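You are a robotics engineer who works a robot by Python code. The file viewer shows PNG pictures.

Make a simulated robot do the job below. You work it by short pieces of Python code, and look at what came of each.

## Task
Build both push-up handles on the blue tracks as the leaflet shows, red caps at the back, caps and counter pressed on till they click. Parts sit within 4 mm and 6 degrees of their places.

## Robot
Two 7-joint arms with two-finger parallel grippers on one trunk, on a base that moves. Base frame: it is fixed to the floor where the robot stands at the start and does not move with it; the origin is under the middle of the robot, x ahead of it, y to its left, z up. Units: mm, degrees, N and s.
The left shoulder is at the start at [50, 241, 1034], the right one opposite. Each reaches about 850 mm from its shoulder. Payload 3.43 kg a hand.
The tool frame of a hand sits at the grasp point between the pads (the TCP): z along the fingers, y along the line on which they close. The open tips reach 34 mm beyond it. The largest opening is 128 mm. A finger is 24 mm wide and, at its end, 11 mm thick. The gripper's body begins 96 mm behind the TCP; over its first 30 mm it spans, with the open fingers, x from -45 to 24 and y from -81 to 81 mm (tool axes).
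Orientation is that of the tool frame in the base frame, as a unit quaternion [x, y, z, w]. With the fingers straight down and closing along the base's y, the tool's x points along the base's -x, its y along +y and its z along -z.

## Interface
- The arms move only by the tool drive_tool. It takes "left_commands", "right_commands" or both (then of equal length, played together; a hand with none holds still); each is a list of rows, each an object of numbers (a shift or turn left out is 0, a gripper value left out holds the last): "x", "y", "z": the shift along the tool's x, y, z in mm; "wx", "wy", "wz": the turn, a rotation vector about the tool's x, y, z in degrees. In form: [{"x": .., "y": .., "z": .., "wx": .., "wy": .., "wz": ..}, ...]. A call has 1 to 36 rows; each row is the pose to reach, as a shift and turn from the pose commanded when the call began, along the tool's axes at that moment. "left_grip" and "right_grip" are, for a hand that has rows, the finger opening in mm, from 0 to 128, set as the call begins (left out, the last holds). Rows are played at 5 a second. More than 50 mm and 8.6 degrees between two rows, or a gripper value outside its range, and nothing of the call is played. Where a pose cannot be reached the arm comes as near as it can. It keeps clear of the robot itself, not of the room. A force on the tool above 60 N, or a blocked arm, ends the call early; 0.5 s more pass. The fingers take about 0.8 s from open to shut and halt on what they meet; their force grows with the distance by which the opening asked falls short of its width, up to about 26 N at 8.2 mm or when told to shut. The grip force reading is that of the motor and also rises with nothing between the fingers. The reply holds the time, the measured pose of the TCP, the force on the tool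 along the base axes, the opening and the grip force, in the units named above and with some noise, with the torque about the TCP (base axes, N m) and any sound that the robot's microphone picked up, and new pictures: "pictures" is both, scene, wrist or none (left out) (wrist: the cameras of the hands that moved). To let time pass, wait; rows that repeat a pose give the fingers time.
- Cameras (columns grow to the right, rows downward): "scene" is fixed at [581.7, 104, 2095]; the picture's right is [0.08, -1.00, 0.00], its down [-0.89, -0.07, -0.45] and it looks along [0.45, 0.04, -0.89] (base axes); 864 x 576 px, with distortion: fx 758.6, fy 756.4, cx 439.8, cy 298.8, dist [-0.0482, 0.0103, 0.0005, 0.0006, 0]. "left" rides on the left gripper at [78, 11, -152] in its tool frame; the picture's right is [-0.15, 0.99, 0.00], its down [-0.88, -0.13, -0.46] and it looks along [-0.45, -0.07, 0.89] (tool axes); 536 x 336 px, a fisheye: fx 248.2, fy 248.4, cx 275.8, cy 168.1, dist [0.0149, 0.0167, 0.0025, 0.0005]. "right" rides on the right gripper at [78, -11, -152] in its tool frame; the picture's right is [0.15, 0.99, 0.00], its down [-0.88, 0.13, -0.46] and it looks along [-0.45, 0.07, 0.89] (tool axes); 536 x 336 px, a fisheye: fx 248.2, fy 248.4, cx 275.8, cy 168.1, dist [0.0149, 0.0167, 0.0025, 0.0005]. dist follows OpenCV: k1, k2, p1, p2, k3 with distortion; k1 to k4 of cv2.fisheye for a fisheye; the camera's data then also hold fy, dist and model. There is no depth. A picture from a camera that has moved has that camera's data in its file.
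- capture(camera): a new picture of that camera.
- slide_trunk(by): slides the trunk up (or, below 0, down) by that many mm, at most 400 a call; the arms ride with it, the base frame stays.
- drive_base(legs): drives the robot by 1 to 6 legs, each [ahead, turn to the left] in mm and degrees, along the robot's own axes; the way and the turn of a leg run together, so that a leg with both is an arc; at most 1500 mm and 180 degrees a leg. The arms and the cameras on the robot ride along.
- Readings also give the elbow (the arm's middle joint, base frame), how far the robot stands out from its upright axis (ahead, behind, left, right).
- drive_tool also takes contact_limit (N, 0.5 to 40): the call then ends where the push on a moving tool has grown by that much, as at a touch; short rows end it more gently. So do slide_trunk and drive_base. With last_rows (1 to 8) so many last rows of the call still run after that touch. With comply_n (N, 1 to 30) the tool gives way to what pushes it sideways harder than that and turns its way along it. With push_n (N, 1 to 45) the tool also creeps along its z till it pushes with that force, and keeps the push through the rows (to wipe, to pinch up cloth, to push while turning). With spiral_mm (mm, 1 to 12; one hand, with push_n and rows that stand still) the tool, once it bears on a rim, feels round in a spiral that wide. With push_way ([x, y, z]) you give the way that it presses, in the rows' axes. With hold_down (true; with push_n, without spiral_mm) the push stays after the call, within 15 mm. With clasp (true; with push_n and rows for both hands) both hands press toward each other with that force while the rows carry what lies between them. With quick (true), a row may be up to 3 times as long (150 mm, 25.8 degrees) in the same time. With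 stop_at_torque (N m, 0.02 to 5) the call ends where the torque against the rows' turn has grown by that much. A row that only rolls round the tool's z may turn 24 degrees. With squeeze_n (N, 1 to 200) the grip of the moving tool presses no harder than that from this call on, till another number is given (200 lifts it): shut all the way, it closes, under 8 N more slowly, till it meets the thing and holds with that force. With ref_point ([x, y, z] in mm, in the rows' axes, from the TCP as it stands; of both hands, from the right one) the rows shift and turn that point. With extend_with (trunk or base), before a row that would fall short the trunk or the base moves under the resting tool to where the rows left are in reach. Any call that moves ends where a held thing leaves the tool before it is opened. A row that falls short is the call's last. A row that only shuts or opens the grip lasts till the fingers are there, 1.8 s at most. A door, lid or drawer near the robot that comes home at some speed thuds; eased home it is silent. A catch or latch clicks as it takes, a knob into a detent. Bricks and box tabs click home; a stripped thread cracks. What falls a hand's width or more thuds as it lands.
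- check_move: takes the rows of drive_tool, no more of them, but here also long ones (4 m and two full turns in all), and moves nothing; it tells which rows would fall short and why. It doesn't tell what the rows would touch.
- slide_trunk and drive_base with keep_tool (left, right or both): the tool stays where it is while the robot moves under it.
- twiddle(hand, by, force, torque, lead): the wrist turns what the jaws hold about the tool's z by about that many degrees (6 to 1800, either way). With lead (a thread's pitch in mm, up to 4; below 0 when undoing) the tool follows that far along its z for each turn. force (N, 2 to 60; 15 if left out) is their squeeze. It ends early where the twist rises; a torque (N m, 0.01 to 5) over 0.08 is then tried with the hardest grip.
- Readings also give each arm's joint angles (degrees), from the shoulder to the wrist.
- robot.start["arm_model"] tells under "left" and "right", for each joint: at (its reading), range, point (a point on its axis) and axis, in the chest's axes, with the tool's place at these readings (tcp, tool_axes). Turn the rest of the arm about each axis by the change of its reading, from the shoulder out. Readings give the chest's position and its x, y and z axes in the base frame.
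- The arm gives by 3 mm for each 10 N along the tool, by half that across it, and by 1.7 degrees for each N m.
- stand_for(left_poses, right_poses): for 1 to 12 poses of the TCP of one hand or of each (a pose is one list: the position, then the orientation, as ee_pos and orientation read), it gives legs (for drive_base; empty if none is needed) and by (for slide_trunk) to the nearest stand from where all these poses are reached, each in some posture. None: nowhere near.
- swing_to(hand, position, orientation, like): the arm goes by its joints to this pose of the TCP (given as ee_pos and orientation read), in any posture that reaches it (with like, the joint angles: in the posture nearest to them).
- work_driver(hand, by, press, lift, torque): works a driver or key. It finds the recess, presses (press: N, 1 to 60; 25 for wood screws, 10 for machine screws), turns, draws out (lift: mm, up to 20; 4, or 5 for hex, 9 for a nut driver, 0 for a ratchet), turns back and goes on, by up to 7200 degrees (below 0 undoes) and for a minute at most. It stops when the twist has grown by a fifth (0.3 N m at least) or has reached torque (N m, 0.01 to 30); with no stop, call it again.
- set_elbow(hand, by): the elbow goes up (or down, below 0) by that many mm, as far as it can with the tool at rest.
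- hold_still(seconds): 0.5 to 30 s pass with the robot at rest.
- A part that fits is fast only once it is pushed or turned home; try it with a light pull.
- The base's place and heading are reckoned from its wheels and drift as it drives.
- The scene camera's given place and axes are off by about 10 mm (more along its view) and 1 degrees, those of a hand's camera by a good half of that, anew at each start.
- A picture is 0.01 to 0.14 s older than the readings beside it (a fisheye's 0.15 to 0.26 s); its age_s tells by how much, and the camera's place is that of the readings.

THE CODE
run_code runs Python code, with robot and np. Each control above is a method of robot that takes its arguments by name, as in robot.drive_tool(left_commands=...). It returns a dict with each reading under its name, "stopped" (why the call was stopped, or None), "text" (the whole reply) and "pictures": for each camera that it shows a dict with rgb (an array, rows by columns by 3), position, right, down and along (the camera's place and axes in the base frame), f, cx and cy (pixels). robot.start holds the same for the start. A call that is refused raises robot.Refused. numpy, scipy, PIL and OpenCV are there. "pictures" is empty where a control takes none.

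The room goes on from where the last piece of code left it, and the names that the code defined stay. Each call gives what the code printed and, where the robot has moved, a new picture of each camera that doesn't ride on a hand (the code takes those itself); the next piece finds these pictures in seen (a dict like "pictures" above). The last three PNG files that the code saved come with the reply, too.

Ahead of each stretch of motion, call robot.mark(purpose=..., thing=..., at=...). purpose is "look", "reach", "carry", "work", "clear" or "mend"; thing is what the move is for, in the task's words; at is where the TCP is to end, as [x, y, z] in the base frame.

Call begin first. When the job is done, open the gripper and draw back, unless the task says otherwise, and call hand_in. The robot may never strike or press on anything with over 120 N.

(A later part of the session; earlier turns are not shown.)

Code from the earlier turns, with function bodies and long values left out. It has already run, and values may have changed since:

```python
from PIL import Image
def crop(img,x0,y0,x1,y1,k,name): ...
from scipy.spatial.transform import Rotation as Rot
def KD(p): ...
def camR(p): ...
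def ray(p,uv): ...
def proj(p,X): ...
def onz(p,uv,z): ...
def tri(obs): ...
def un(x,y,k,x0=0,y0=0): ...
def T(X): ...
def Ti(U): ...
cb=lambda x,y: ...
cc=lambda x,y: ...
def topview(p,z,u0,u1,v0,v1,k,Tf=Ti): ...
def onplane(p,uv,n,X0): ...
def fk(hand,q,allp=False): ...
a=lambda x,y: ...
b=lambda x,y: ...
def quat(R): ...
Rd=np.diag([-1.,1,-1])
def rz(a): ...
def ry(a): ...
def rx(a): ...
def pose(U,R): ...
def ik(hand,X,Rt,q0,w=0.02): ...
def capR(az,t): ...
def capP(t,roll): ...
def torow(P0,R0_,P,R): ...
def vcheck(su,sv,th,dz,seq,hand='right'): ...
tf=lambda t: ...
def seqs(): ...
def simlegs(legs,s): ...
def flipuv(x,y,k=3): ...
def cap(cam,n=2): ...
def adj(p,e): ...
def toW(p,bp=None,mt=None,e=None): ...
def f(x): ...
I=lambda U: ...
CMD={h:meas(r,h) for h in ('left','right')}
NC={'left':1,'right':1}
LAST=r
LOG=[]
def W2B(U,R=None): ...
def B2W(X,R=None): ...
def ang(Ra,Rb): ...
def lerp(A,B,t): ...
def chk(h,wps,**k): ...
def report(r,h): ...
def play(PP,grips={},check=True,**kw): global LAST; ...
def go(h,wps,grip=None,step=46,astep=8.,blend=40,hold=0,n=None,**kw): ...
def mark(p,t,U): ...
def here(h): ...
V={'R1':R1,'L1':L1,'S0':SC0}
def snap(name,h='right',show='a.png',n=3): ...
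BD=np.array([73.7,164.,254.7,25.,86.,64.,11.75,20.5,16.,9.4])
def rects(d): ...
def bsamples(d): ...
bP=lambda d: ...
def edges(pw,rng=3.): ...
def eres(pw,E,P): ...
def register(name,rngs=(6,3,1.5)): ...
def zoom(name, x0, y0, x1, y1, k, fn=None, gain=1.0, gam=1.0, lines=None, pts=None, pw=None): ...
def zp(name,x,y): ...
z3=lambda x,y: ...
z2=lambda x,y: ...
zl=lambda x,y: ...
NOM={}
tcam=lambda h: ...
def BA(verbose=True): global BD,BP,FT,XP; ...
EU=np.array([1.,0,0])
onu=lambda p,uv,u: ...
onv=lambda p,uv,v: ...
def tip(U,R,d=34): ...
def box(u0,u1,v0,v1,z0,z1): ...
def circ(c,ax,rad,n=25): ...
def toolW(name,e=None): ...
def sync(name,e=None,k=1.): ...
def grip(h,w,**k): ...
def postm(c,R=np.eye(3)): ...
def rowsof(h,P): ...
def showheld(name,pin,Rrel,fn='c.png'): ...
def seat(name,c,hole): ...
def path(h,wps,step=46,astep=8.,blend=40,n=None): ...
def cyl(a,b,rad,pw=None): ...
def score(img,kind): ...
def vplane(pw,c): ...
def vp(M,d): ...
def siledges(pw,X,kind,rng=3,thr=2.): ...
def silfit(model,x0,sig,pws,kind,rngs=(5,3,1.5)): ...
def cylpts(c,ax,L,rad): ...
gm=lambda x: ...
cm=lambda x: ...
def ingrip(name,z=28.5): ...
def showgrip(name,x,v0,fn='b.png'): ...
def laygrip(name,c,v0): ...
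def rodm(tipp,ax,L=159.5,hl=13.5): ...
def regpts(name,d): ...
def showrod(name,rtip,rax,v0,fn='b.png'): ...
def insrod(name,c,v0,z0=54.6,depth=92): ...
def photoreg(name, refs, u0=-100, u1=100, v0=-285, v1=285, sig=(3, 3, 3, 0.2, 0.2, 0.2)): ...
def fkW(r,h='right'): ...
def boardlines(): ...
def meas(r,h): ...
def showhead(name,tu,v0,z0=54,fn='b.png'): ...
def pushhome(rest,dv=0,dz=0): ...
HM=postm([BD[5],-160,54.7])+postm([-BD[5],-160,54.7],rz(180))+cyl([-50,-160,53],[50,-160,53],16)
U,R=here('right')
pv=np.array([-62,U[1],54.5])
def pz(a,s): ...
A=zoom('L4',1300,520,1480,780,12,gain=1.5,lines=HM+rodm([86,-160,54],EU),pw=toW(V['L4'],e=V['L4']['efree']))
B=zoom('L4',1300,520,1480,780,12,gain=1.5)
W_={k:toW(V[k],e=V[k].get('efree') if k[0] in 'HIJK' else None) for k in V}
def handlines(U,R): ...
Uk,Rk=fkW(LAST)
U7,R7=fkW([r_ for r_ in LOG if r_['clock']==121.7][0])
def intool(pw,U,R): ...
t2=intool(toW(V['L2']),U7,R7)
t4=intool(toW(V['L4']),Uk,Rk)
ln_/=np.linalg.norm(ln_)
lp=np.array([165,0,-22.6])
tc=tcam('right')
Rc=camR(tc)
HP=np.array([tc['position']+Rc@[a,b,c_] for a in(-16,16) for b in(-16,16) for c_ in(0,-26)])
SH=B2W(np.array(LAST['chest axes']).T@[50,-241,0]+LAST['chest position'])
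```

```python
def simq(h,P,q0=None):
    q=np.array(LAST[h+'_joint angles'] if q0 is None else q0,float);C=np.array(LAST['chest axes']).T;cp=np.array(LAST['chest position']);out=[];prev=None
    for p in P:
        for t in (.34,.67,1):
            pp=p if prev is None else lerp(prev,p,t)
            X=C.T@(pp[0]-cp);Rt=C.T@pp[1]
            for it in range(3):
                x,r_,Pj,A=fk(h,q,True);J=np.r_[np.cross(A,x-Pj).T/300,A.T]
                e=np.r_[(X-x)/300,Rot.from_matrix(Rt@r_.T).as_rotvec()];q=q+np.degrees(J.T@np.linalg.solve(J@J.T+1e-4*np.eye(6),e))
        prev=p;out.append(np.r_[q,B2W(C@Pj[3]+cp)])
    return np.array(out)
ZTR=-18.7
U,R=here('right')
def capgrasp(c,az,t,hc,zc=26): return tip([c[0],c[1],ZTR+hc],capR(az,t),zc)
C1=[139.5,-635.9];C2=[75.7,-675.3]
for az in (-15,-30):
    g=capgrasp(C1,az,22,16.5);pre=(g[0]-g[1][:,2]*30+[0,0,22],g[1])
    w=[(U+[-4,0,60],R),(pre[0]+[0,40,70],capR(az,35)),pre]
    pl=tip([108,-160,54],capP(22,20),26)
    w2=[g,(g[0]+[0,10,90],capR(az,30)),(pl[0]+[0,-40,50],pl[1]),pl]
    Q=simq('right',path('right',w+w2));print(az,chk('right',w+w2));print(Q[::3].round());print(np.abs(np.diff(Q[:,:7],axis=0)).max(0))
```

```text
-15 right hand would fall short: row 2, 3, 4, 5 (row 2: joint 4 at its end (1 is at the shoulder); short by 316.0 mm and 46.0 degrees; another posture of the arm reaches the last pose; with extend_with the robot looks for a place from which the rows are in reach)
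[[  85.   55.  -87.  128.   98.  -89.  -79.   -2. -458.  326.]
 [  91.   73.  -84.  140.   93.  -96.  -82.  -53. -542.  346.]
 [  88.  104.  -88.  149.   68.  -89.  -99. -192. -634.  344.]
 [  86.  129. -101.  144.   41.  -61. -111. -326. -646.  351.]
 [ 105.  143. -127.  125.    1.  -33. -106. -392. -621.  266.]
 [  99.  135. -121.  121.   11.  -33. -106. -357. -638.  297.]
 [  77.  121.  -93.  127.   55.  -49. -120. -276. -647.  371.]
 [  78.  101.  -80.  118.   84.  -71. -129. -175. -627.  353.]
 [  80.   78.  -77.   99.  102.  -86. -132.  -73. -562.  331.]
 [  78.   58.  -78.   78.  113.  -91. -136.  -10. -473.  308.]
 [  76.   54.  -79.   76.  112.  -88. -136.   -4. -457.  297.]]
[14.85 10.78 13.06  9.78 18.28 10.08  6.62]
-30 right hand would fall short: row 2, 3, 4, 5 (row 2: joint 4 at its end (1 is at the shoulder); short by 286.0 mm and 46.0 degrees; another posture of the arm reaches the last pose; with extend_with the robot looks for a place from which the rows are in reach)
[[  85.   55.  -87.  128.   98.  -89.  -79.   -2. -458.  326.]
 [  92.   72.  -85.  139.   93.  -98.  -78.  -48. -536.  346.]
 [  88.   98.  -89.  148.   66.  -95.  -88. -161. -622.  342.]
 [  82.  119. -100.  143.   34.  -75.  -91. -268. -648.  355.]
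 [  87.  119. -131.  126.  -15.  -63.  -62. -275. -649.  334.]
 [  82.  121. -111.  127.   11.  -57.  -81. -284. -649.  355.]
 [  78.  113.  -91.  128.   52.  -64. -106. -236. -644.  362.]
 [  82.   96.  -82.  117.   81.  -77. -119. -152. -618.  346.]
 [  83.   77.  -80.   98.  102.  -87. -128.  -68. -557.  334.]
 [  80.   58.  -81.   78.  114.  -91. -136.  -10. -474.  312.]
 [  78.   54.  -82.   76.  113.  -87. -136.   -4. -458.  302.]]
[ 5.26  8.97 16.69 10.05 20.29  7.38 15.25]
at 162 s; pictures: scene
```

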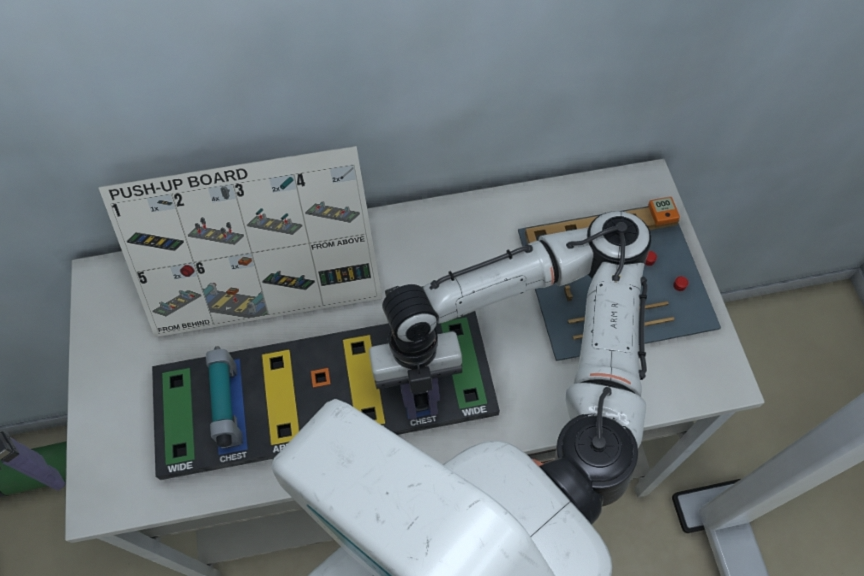

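```python
az=-28
g=capgrasp(C1,az,22,16.5);pre=(g[0]-g[1][:,2]*30+[0,0,8],g[1])
w=[(U+[-4,0,60],R),([90,-400,150],capR(-15,78)),(pre[0]+[0,20,55],capR(az,30)),pre]
pl=tip([108,-160,54],capP(22,20),26)
w2=[g,(g[0]+[0,10,90],capR(az,32)),(pl[0]+[0,-40,50],pl[1]),pl]
Q=simq('right',path('right',w+w2));t_=chk('right',w+w2);print(t_);print(Q[::3].round())
assert 'short' not in t_
mark('clear','rod',U+[-4,0,60])
grip('right',40)
mark('reach','red cap',g[0])
r=go('right',w,blend=40,hold=1)
snap('R12',n=8)
x=silfit(cm,[*C1,-9.5,17,11.9],[5,5,.3,.5,.1],[toW(V['R12'])],'red');print(toolW('R12')[0],here('right')[0],fkW(LAST)[0])
```

```text
every row is in reach
[[  85.   55.  -87.  128.   98.  -89.  -79.   -2. -458.  326.]
 [  91.   71.  -83.  130.   99.  -97.  -87.  -47. -534.  346.]
 [  91.   90.  -83.  126.   88.  -96. -104. -121. -601.  344.]
 [  88.  107.  -88.  130.   66.  -82. -109. -208. -638.  345.]
 [  84.  122. -107.  135.   25.  -63.  -91. -286. -649.  351.]
 [  99.  119. -146.  117.  -26.  -59.  -57. -276. -646.  302.]
 [  80.  122. -104.  128.   26.  -55.  -93. -284. -648.  361.]
 [  79.  109.  -87.  125.   64.  -67. -113. -218. -640.  359.]
 [  82.   91.  -81.  112.   89.  -80. -123. -126. -604.  342.]
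 [  82.   70.  -80.   90.  108.  -90. -131.  -44. -530.  329.]
 [  78.   56.  -81.   76.  113.  -89. -136.   -6. -464.  306.]]
right t 163.1 stop: None | pos [ -82.1 -160.    80.1] F [-0.9 -0.9 -0.4] M [-0.02  0.02  0.  ] w 39.9 gf 0.0
   q [83.0, 54.7, -88.3, 127.3, 94.3, -87.4, -79.2] elbow [  -0. -457.  321.] chest [640.7, 80.5, 1206.9]
    ["right joints allow a turn about the tool's z of: [250.0, -90.0]"]
   rows 1 dev [ 0.4  0.3 -1. ] [-0.05 -0.51 -0.06]
right t 167.3 stop: None | pos [  93.4 -611.4   26.9] F [0.2 0.2 0.4] M [-0.01  0.    0.  ] w 39.9 gf 0.1
   q [91.9, 117.6, -141.9, 120.1, -25.9, -62.2, -53.7] elbow [-271. -650.  323.] chest [640.7, 80.4, 1206.5]
    ["right joints allow a turn about the tool's z of: [260.0, -140.0]"]
   rows 20 dev [-0.3  0.1  0.2] [ 0.31 -0.05 -0.12]
mount [  75.83   -9.97 -154.35] [  76.08   -9.67 -154.48]
fit [ 137.61 -636.02   -9.55   16.61   11.84] n [59] rms 0.24
[  90.21 -611.51   26.14] [  93.57 -611.49   26.83] [  93.56 -611.16   26.82]
at 167 s; pictures: scene, a.png
```

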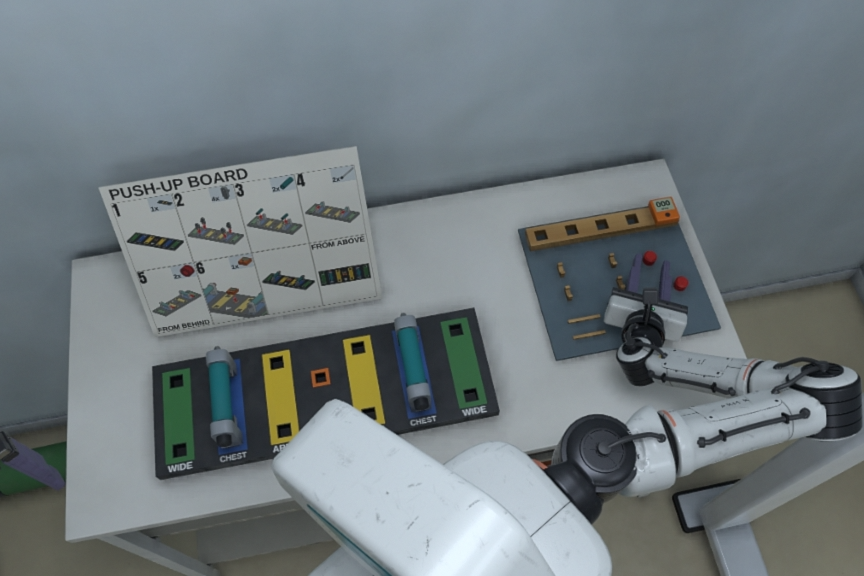

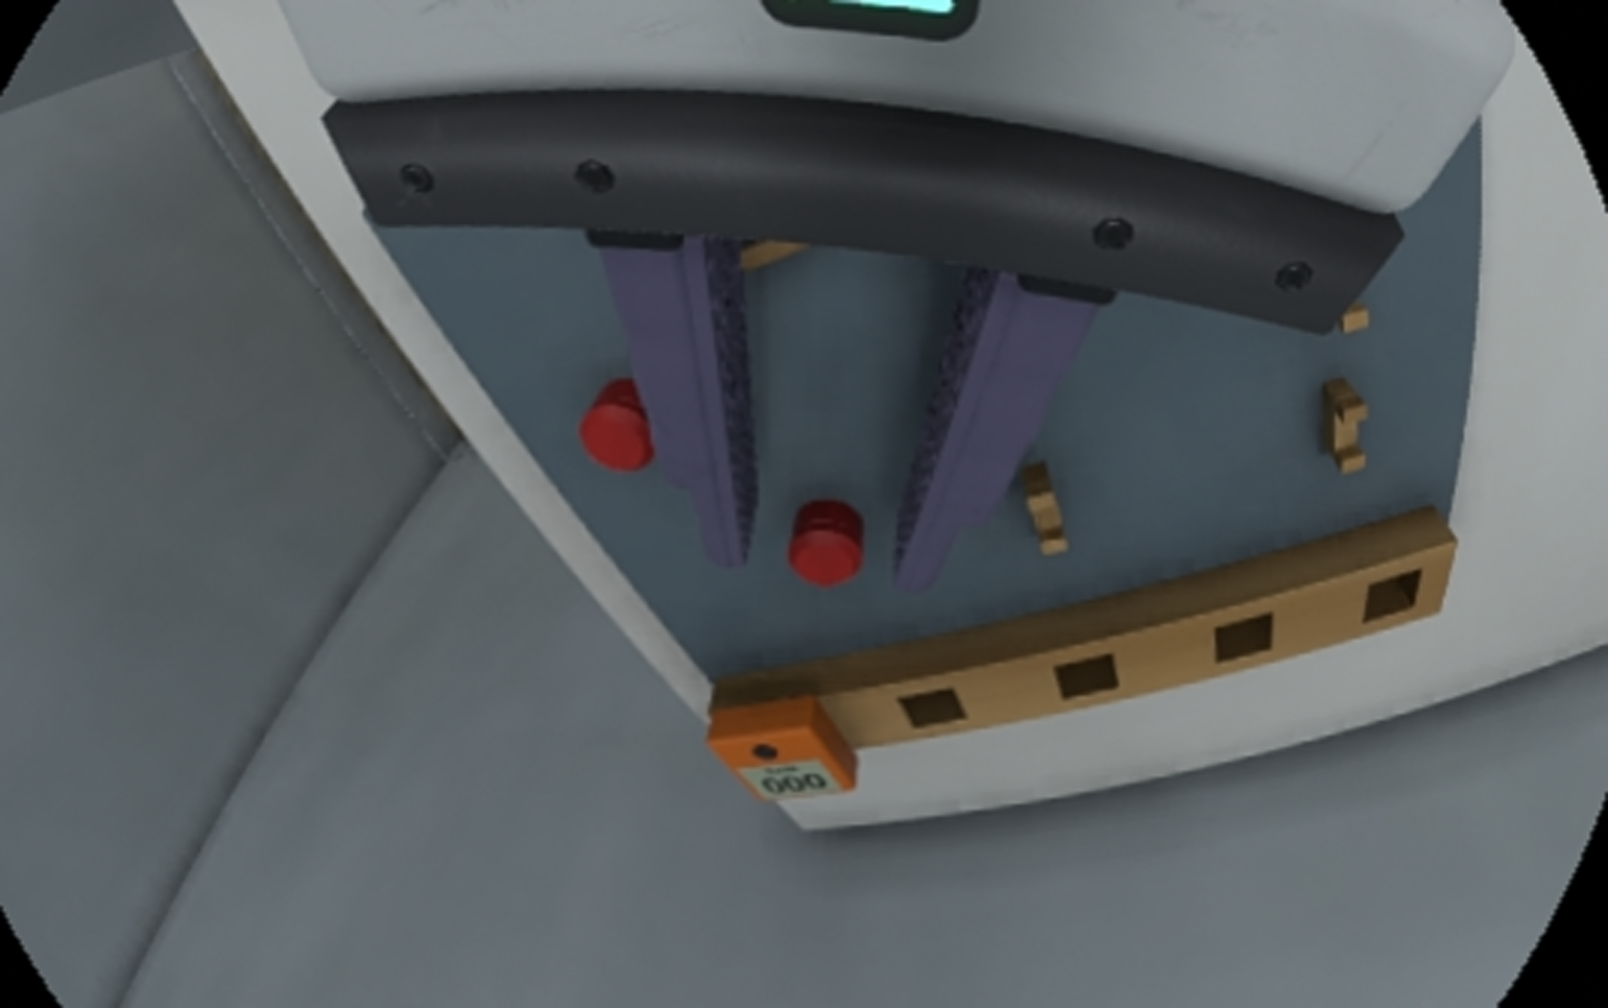

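```python
def fixcam(name):
    # replace the noisy camera place by the one from the joint angles
    p=V[name];X,R=p['tool'];n=NOM[p['cam']];p['position']=X+R@n['position']
    for k in ('right','down','along'): p[k]=R@n[k]
ks=[k for k in V if V[k]['cam']=='right' and 'tool' in V[k]]
mp=np.mean([V[k]['tool'][1].T@(V[k]['position']-V[k]['tool'][0]) for k in ks],0);mr=Rot.from_matrix([camR(NOM['right']).T@V[k]['tool'][1].T@camR(V[k]) for k in ks]).mean().as_rotvec(degrees=True);print(mp,mr)
e=regpts('R12',dict(sock0=(1415,607),sock1=(1363,624),sock2=(1367,586),sock3=(1422,569),tabBR=(804,829)));print(toolW('R12',e)[0])
def capm(m,ax,L=18):
    m=np.array(m,float);ax=np.array(ax,float);return [circ(m,ax,11.9),circ(m+ax*(L-2),ax,11.9),circ(m+ax*L,ax,10)]
CM=capm([*C1,ZTR],[0,0,1])+capm([*C2,ZTR],[0,0,1])
A=zoom('R12',560,350,900,620,7,gain=1.8,lines=CM,pw=toW(V['R12'],e=e));B=zoom('R12',560,350,900,620,7,gain=1.8);Image.fromarray(np.hstack([A,B])).save('a.png')
A=zoom('I1',1270,370,1420,520,12,gain=1.6);B=zoom('I1',1380,650,1530,800,12,gain=1.6);Image.fromarray(np.hstack([A,B])).save('b.png')
```

```text
[  76.76  -11.31 -151.4 ] [ 0.1   0.02 -0.  ]
R12 [ 0.27 -0.71  0.83  0.02  0.05  0.04] 0.3917614813683725
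[  91.05 -612.39   26.06]
at 167 s; pictures: a.png, b.png
```

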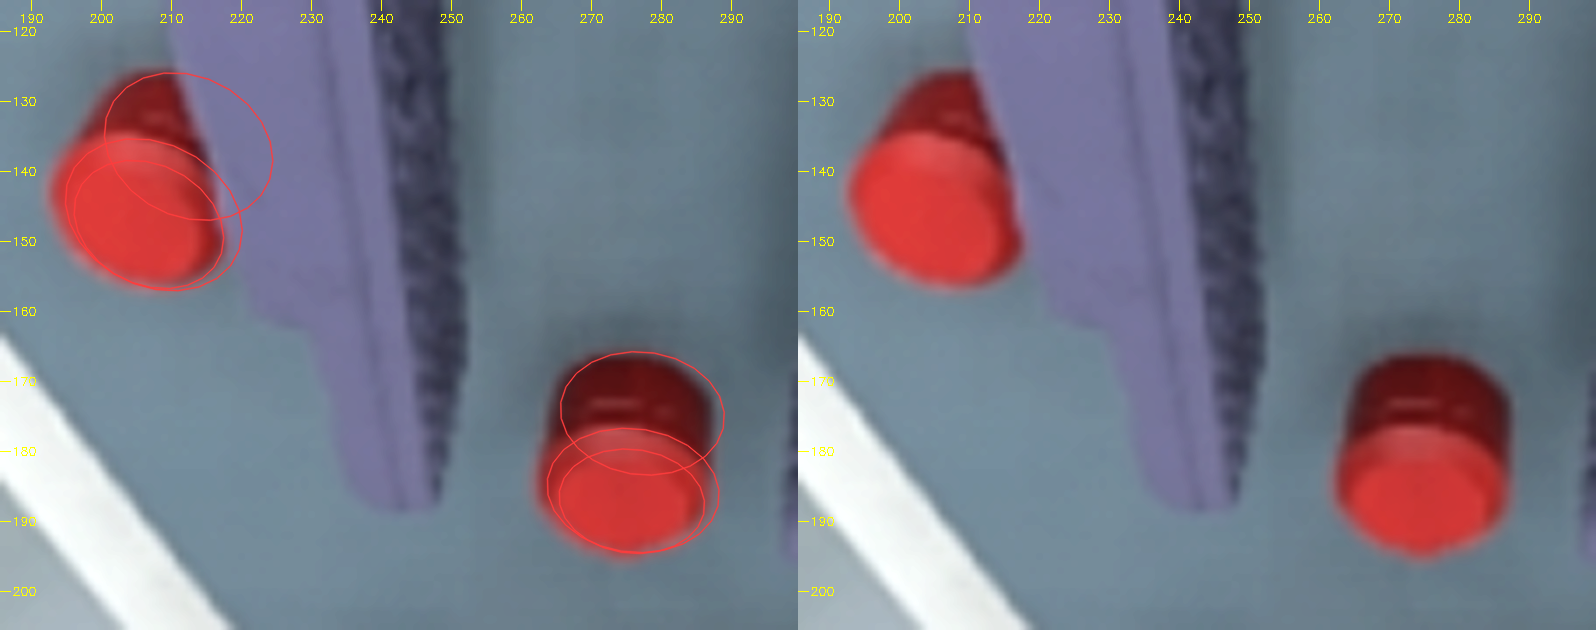

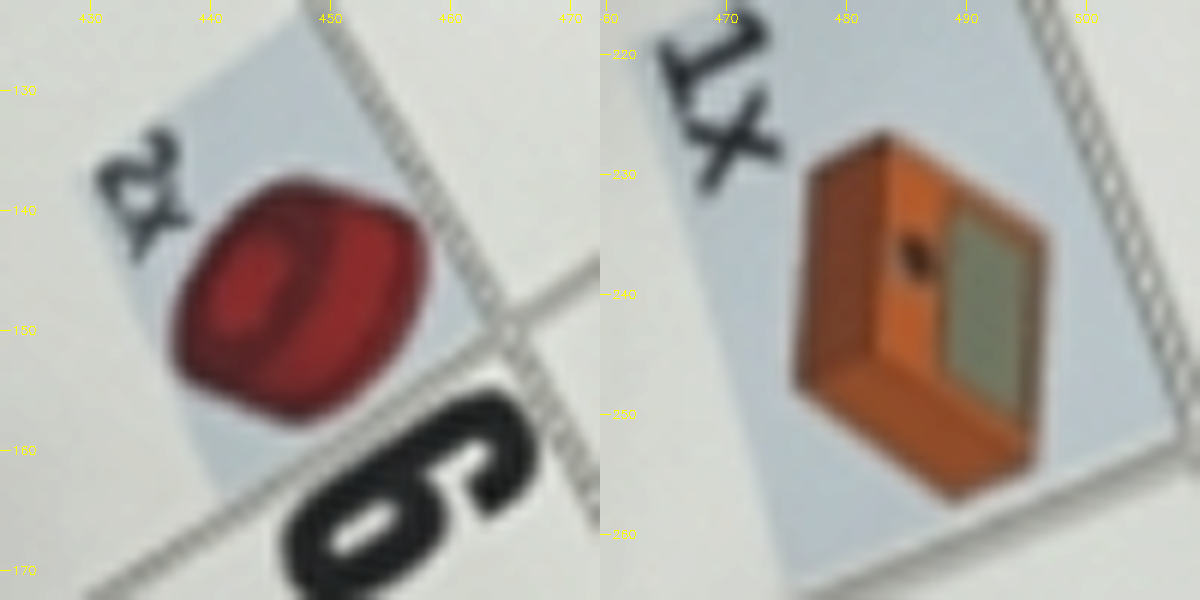

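```python
g=capgrasp(np.array(C1)+[1.1,.1],az,22,16.8)
r=go('right',[g],step=14)
assert np.linalg.norm(r['right_contact_force'])<4
r=grip('right',0)
snap('G9',n=10)
Ug,Rg_=B2W(*meas(LAST,'right'))
e=regpts('G9',{k:tuple((np.array([535,335])-proj(toW(V['G9']),XP[k])+.5)*3-.5) for k in ('sock0',)});
cax=Rg_.T@[0,0,1.];cm0=Rg_.T@(np.array([C1[0]+1.1,C1[1]+.1,ZTR])-Ug)+[1,0,-.6];cm0[1]=0;print(cm0,cax)
def showcap(name,m,ax,fn='b.png'):
    tc=tcam('right');A=zoom(name,700,440,950,640,10,gain=1.8,lines=capm(m,ax),pw=tc);B=zoom(name,700,440,950,640,10,gain=1.8);Image.fromarray(np.hstack([A,B])).save(fn)
showcap('G9',cm0,cax)
```

```text
right t 168.9 stop: None | pos [ 119.  -624.6    7. ] F [ 0.4 -0.2  0.3] M [-0.01 -0.02 -0.01] w 39.9 gf 0.0
   q [82.8, 106.3, -139.4, 112.1, -24.3, -63.6, -42.1] elbow [-213. -639.  338.] chest [640.8, 80.4, 1207.0]
    ["right joints allow a turn about the tool's z of: [220.0, -140.0]"]
   rows 6 dev [-0.3 -0.1 -0.8] [-0.14 -0.04 -0.05]
right t 169.6 stop: None | pos [ 118.7 -624.3    7.3] F [ 0.1 -0.1  0.4] M [ 0.01 -0.01 -0.02] w 22.8 gf 25.8
   q [82.8, 106.4, -139.4, 112.2, -24.4, -63.6, -42.1] elbow [-213. -639.  338.] chest [640.8, 80.5, 1207.0]
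    ["right joints allow a turn about the tool's z of: [220.0, -140.0]"]
   rows 1 dev [-0.5  0.2 -0.3] [-0.09 -0.06 -0.01]
mount [  77.23  -11.13 -153.16] [  76.61  -11.2  -153.55]
G9 [0. 0. 0. 0. 0. 0.] 1.879919374704706e-14
[-13.92   0.    32.  ] [ 0.93  0.   -0.37]
at 170 s; pictures: scene, a.png, b.png
```

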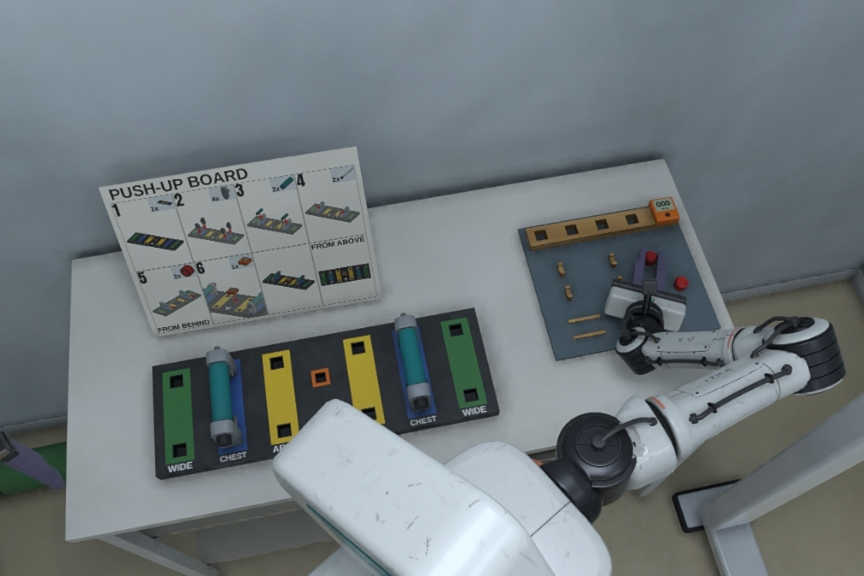

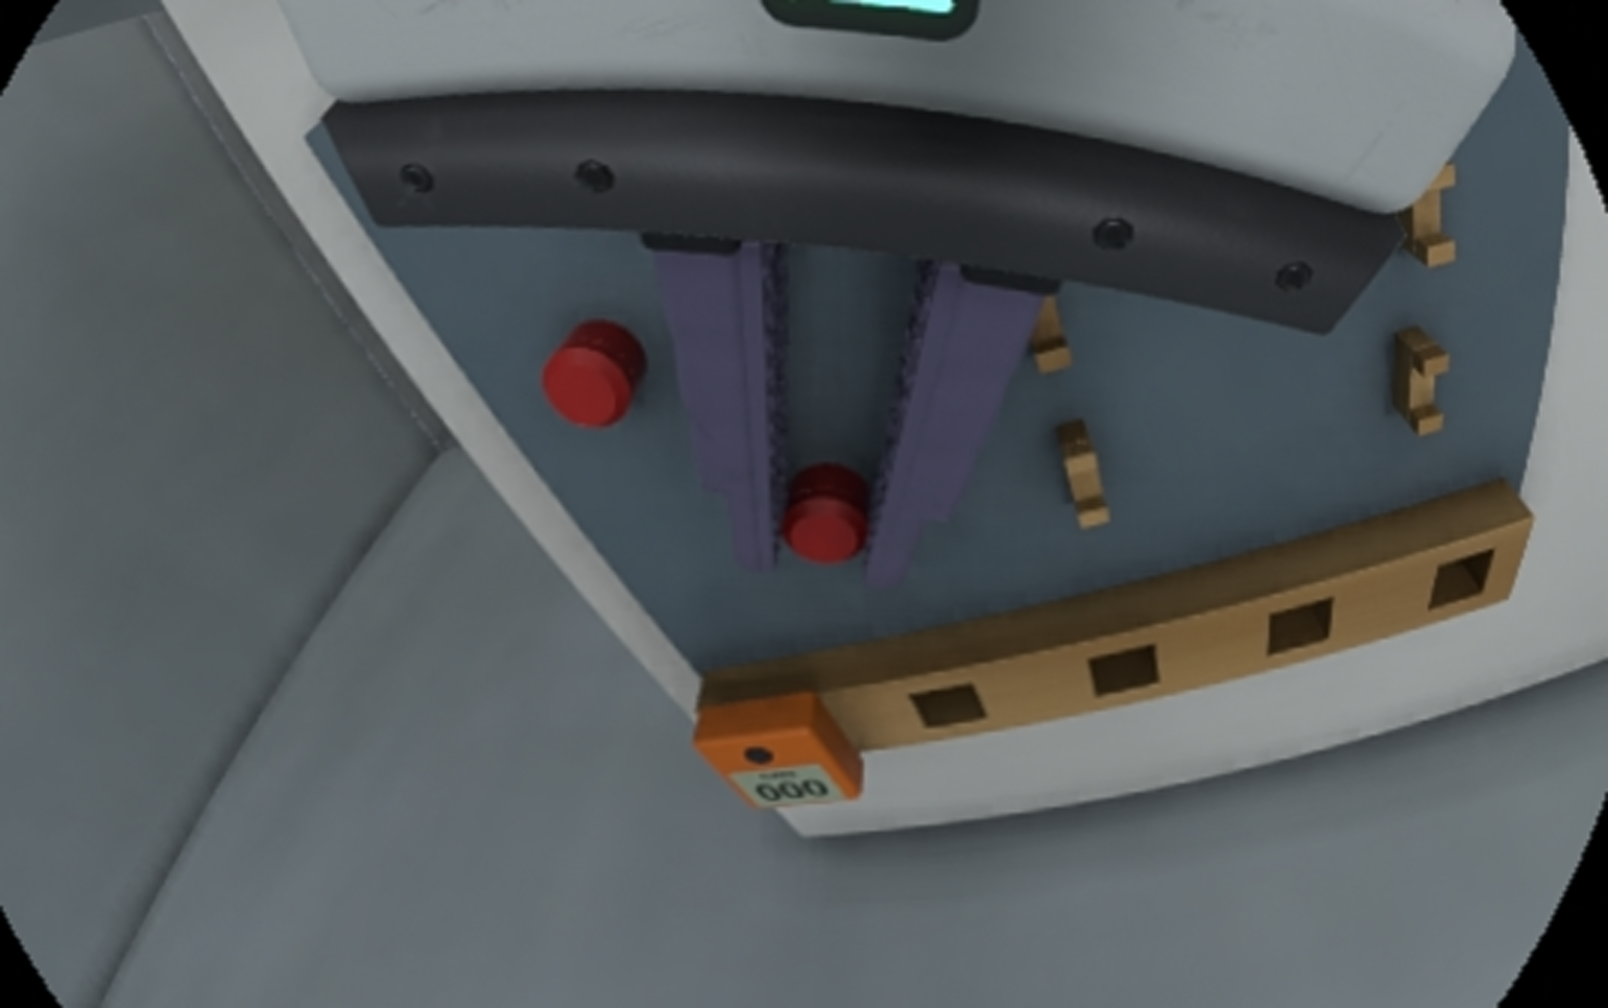

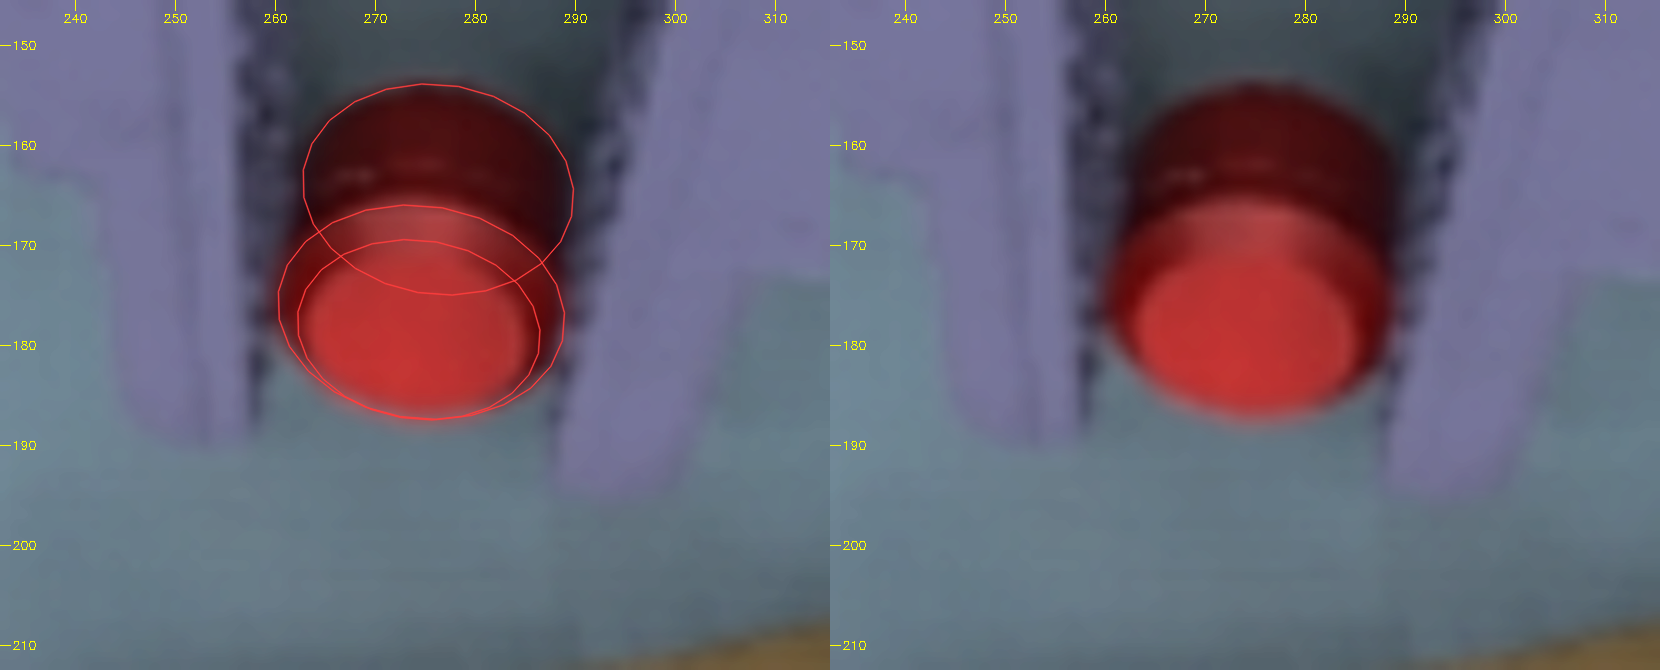

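```python
def go2(wr,wl,gr=None,gl=None,hold=0,step=46,blend=40,**kw):
    n=max(len(path('right',wr,step,8.,blend)),len(path('left',wl,step,8.,blend)))
    PP={'right':path('right',wr,step,8.,blend,n),'left':path('left',wl,step,8.,blend,n)}
    for h in PP: PP[h]+=[PP[h][-1]]*hold
    return play(PP,{'right':gr,'left':gl},**kw)
CMD['left']=meas(LAST,'left');NC['left']=3
Rc1=capP(22,20);print(Rc1@cax)
capR_t=cm0+[-1,0,.6]
pl=(np.array([104,-160,54.])-Rc1@capR_t,Rc1)
U0,R0g=here('right')
wr=[(U0+[0,5,60],capR(az,26)),(U0+[-10,120,130],capR(az,55)),(pl[0]+[5,-25,45],Rc1),pl]
wl=[([-118,-135,150],Rd),tip([-110,-160,54],Rd,22)]
print(simq('left',path('left',wl))[::3].round())
mark('carry','red cap',pl[0]+[-30,0,0])
r=go2(wr,wl,gl=0,hold=2)
snap('H9',n=10);register('H9');snap('L5','left','c.png',8);register('L5')
def showplace(name,m,ax,v0,tu=86.5,fn='b.png',zr=54.):
    e=V[name]['efree'];Uh,Rh=toolW(name,e);c=Uh+Rh@m;a=Rh@ax;Uf,Rf=B2W(*meas(LAST,'right'));print('mouth',c,a*57.3,'fk',Uf+Rf@(m+[-1,0,.6]),Rf@ax*57.3)
    L=capm(c,a)+postm([BD[5],v0,54.7])[:2]+[circ([73.4,v0,54.7],EU,6.5),circ([tu,v0,zr],EU,3.5),circ([tu-4,v0,zr],EU,5.5)]
    A=zoom(name,690,280,990,620,8,gain=1.8,lines=L,pw=toW(V[name],e=e));B=zoom(name,690,280,990,620,8,gain=1.8)
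    Image.fromarray(np.hstack([A,B])).save(fn);return c
c=showplace('H9',cm0,cax,-160)
```

```text
[ 1. -0. -0.]
[[ -20.  140.   41.   85.  136. -102.   26. -522.  298.  568.]
 [ -22.  146.   46.  102.  141.  -87.   37. -496.  281.  581.]
 [ -29.  160.   54.  109.  143.  -71.   46. -426.  237.  596.]
 [ -36.  180.   60.  105.  144.  -60.   53. -340.  160.  585.]
 [ -45.  202.   62.   90.  143.  -55.   55. -275.   66.  533.]
 [ -51.  210.   57.   85.  141.  -50.   57. -253.   35.  495.]]
Traceback (most recent call last):
  File "code74", line 16, in <module>
    r=go2(wr,wl,gl=0,hold=2)
  File "code74", line 6, in go2
    return play(PP,{'right':gr,'left':gl},**kw)
  File "code14", line 45, in play
    if 'short' in t: raise RuntimeError(t)
                     ^^^^^^^^^^^^^^^^^^^^^
RuntimeError: left hand would fall short: row 7, 8, 9, 10, 11, 12, 13, 14, 15, 16, 17, 18, 19, 20 (row 7: joint 2 at its end (1 is at the shoulder); short by 12.0 mm and 1.0 degrees; the last pose is in reach with the trunk moved by -50.0 mm; with extend_with the robot looks for a place from which the rows are in reach)
at 170 s; pictures: scene
```

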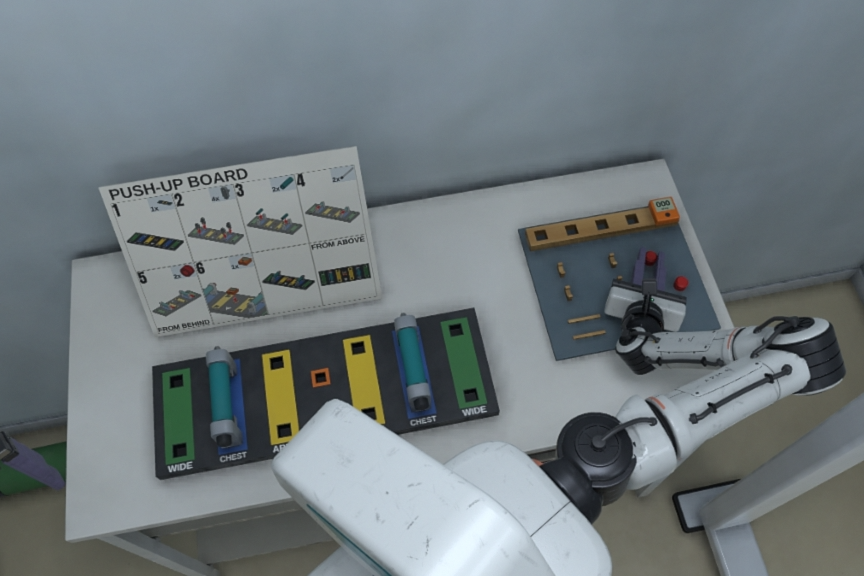

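```python
r=go('right',wr)
Rl=rx(-28)@Rd
Ls=([-135,-90,165],Rl)
C=np.array(LAST['chest axes']).T;Xb,Rb=W2B(*Ls)
ql,er=ik('left',C.T@(Xb-LAST['chest position']),C.T@Rb,np.array([95,10,-95,95,95,-70,70.]));print(ql,er)
Xb2,Rb2=W2B(*tip([-98,-160,54],Rl,22));print(ik('left',C.T@(Xb2-LAST['chest position']),C.T@Rb2,ql))
```

```text
right t 173.6 stop: None | pos [ 130.  -168.    77.2] F [ 0.3  0.9 -0.4] M [-0.02  0.01 -0.03] w 22.8 gf 26.2
   q [71.6, 51.8, -70.7, 71.6, 107.4, -92.1, -136.6] elbow [  -3. -447.  284.] chest [640.8, 80.5, 1206.8]
    ["right joints allow a turn about the tool's z of: [310.0, -30.0]"]
   rows 18 dev [-0.   0.4  0. ] [ 0.24  0.03 -0.23]
[ 90.19  14.69 -84.21 108.24 104.15 -70.15  63.52] 0.00028027459705423803
(array([ 78.72,   1.96, -89.55,  94.85,  91.71, -65.98,  61.51]), np.float64(0.0008511224563212529))
at 174 s; pictures: scene
```

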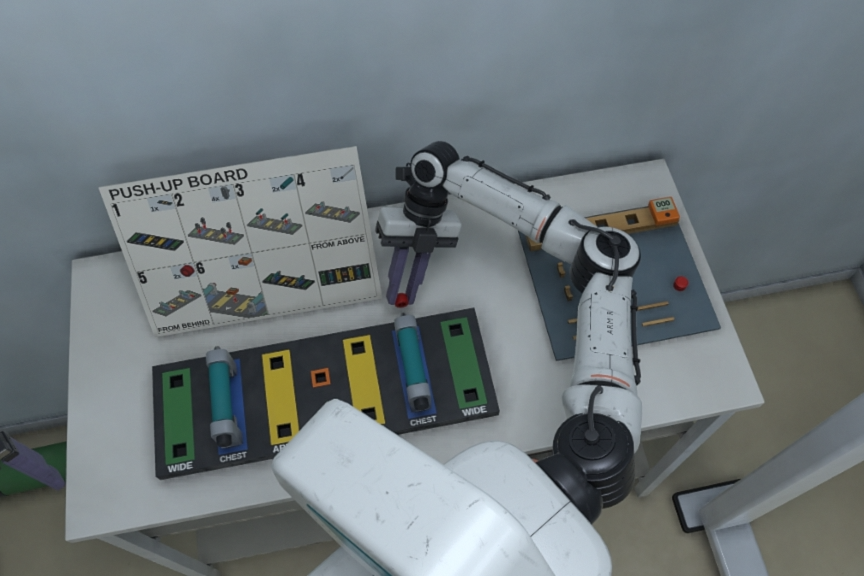

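```python
q0=np.array(LAST['left_joint angles']);TR=[]
for t in np.linspace(0,1,11):
    X,Rt,Pj,_=fk('left',q0+(ql-q0)*t,True);TR.append(np.r_[B2W(C@X+LAST['chest position']),B2W(C@Pj[5]+LAST['chest position']),B2W(C@Pj[3]+LAST['chest position'])])
TR=np.array(TR);print(TR.round())
assert TR[:,2].min()>140 and TR[:,0].max()<100
mark('reach','rod',tip([-98,-160,54],Rl,22)[0])
r=robot.swing_to(hand='left',position=[float(v) for v in Xb],orientation=[float(v) for v in quat(Rb)],like=[float(v) for v in ql]);LAST=r;LOG.append(r);report(r,'left')
CMD['left']=lerp((Xb,Rb),meas(r,'left'),.3);NC['left']=3
assert not r['stopped'] and np.linalg.norm(meas(r,'left')[0]-Xb)<6
r=go('left',[tip([-112,-157,70],Rl,22),tip([-107,-160,54],Rl,22)],grip=0,step=30,hold=1)
snap('H9',n=10);register('H9');snap('L5','left','c.png',8);register('L5')
def showplace(name,m,ax,v0,tu=86.5,fn='b.png',zr=54.):
    e=V[name]['efree'];Uh,Rh=toolW(name,e);c=Uh+Rh@m;a=Rh@ax;Uf,Rf=B2W(*meas(LAST,'right'));print('mouth',c,a*57.3,'fk',Uf+Rf@(m+[-1,0,.6]),Rf@ax*57.3)
    L=capm(c,a)+postm([BD[5],v0,54.7])[:2]+[circ([73.4,v0,54.7],EU,6.5),circ([tu,v0,zr],EU,3.5),circ([tu-4,v0,zr],EU,5.5)]
    A=zoom(name,690,280,990,620,8,gain=1.8,lines=L,pw=toW(V[name],e=e));B=zoom(name,690,280,990,620,8,gain=1.8)
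    Image.fromarray(np.hstack([A,B])).save(fn);return c
c=showplace('H9',cm0,cax,-160)
```

```text
[[-235.  335.  416. -234.  334.  652. -521.  298.  567.]
 [-291.  401.  397. -322.  414.  631. -590.  319.  533.]
 [-328.  438.  350. -388.  472.  576. -638.  337.  478.]
 [-331.  446.  288. -416.  507.  500. -659.  353.  412.]
 [-298.  422.  229. -398.  514.  422. -650.  367.  346.]
 [-239.  369.  188. -342.  491.  362. -611.  377.  291.]
 [-173.  288.  173. -265.  436.  332. -551.  382.  255.]
 [-122.  187.  178. -191.  351.  332. -477.  377.  243.]
 [ -98.   79.  188. -139.  245.  351. -401.  360.  258.]
 [-106.  -19.  187. -121.  129.  370. -332.  329.  294.]
 [-135.  -90.  165. -135.   21.  373. -279.  283.  344.]]
left t 178.4 stop: None | pos [-133.5  -89.6  163.9] F [-0.5  0.2 -0.4] M [-0.05  0.07  0.01] w 127.9 gf 0.1
   q [88.8, 14.5, -83.2, 107.8, 103.3, -71.3, 63.3] elbow [-280.  279.  342.] chest [640.9, 80.6, 1207.2]
left t 180.3 stop: None | pos [-106.6 -149.6   73.2] F [0.1 0.2 0.1] M [ 0.   -0.02 -0.02] w 0.0 gf 18.5
   q [80.2, 2.8, -91.4, 96.9, 92.6, -63.9, 62.7] elbow [-249.  226.  289.] chest [640.8, 80.5, 1207.2]
    ["left joints allow a turn about the tool's z of: [230.0, -110.0]"]
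   rows 9 dev [ 0.4  0.1 -0.2] [-0.14  0.04 -0.03]
mount [  75.09  -11.95 -150.39] [  74.95  -10.7  -151.3 ]
H9 edges 310 of 314 rms 0.15 e [ 1.09  0.07  0.34  0.07 -0.05  0.  ] bias 0.22
mount [  79.36   11.35 -152.78] [  78.92   11.79 -152.7 ]
L5 edges 108 of 109 rms 0.15 e [-0.99 -0.3   1.26 -0.03  0.01  0.1 ] bias 0.24
mouth [ 102.67 -160.48   53.41] [57.3  -0.33  0.03] fk [ 104.59 -160.27   54.31] [57.3  -0.38 -0.07]
at 180 s; pictures: scene, a.png, c.png, b.png
```

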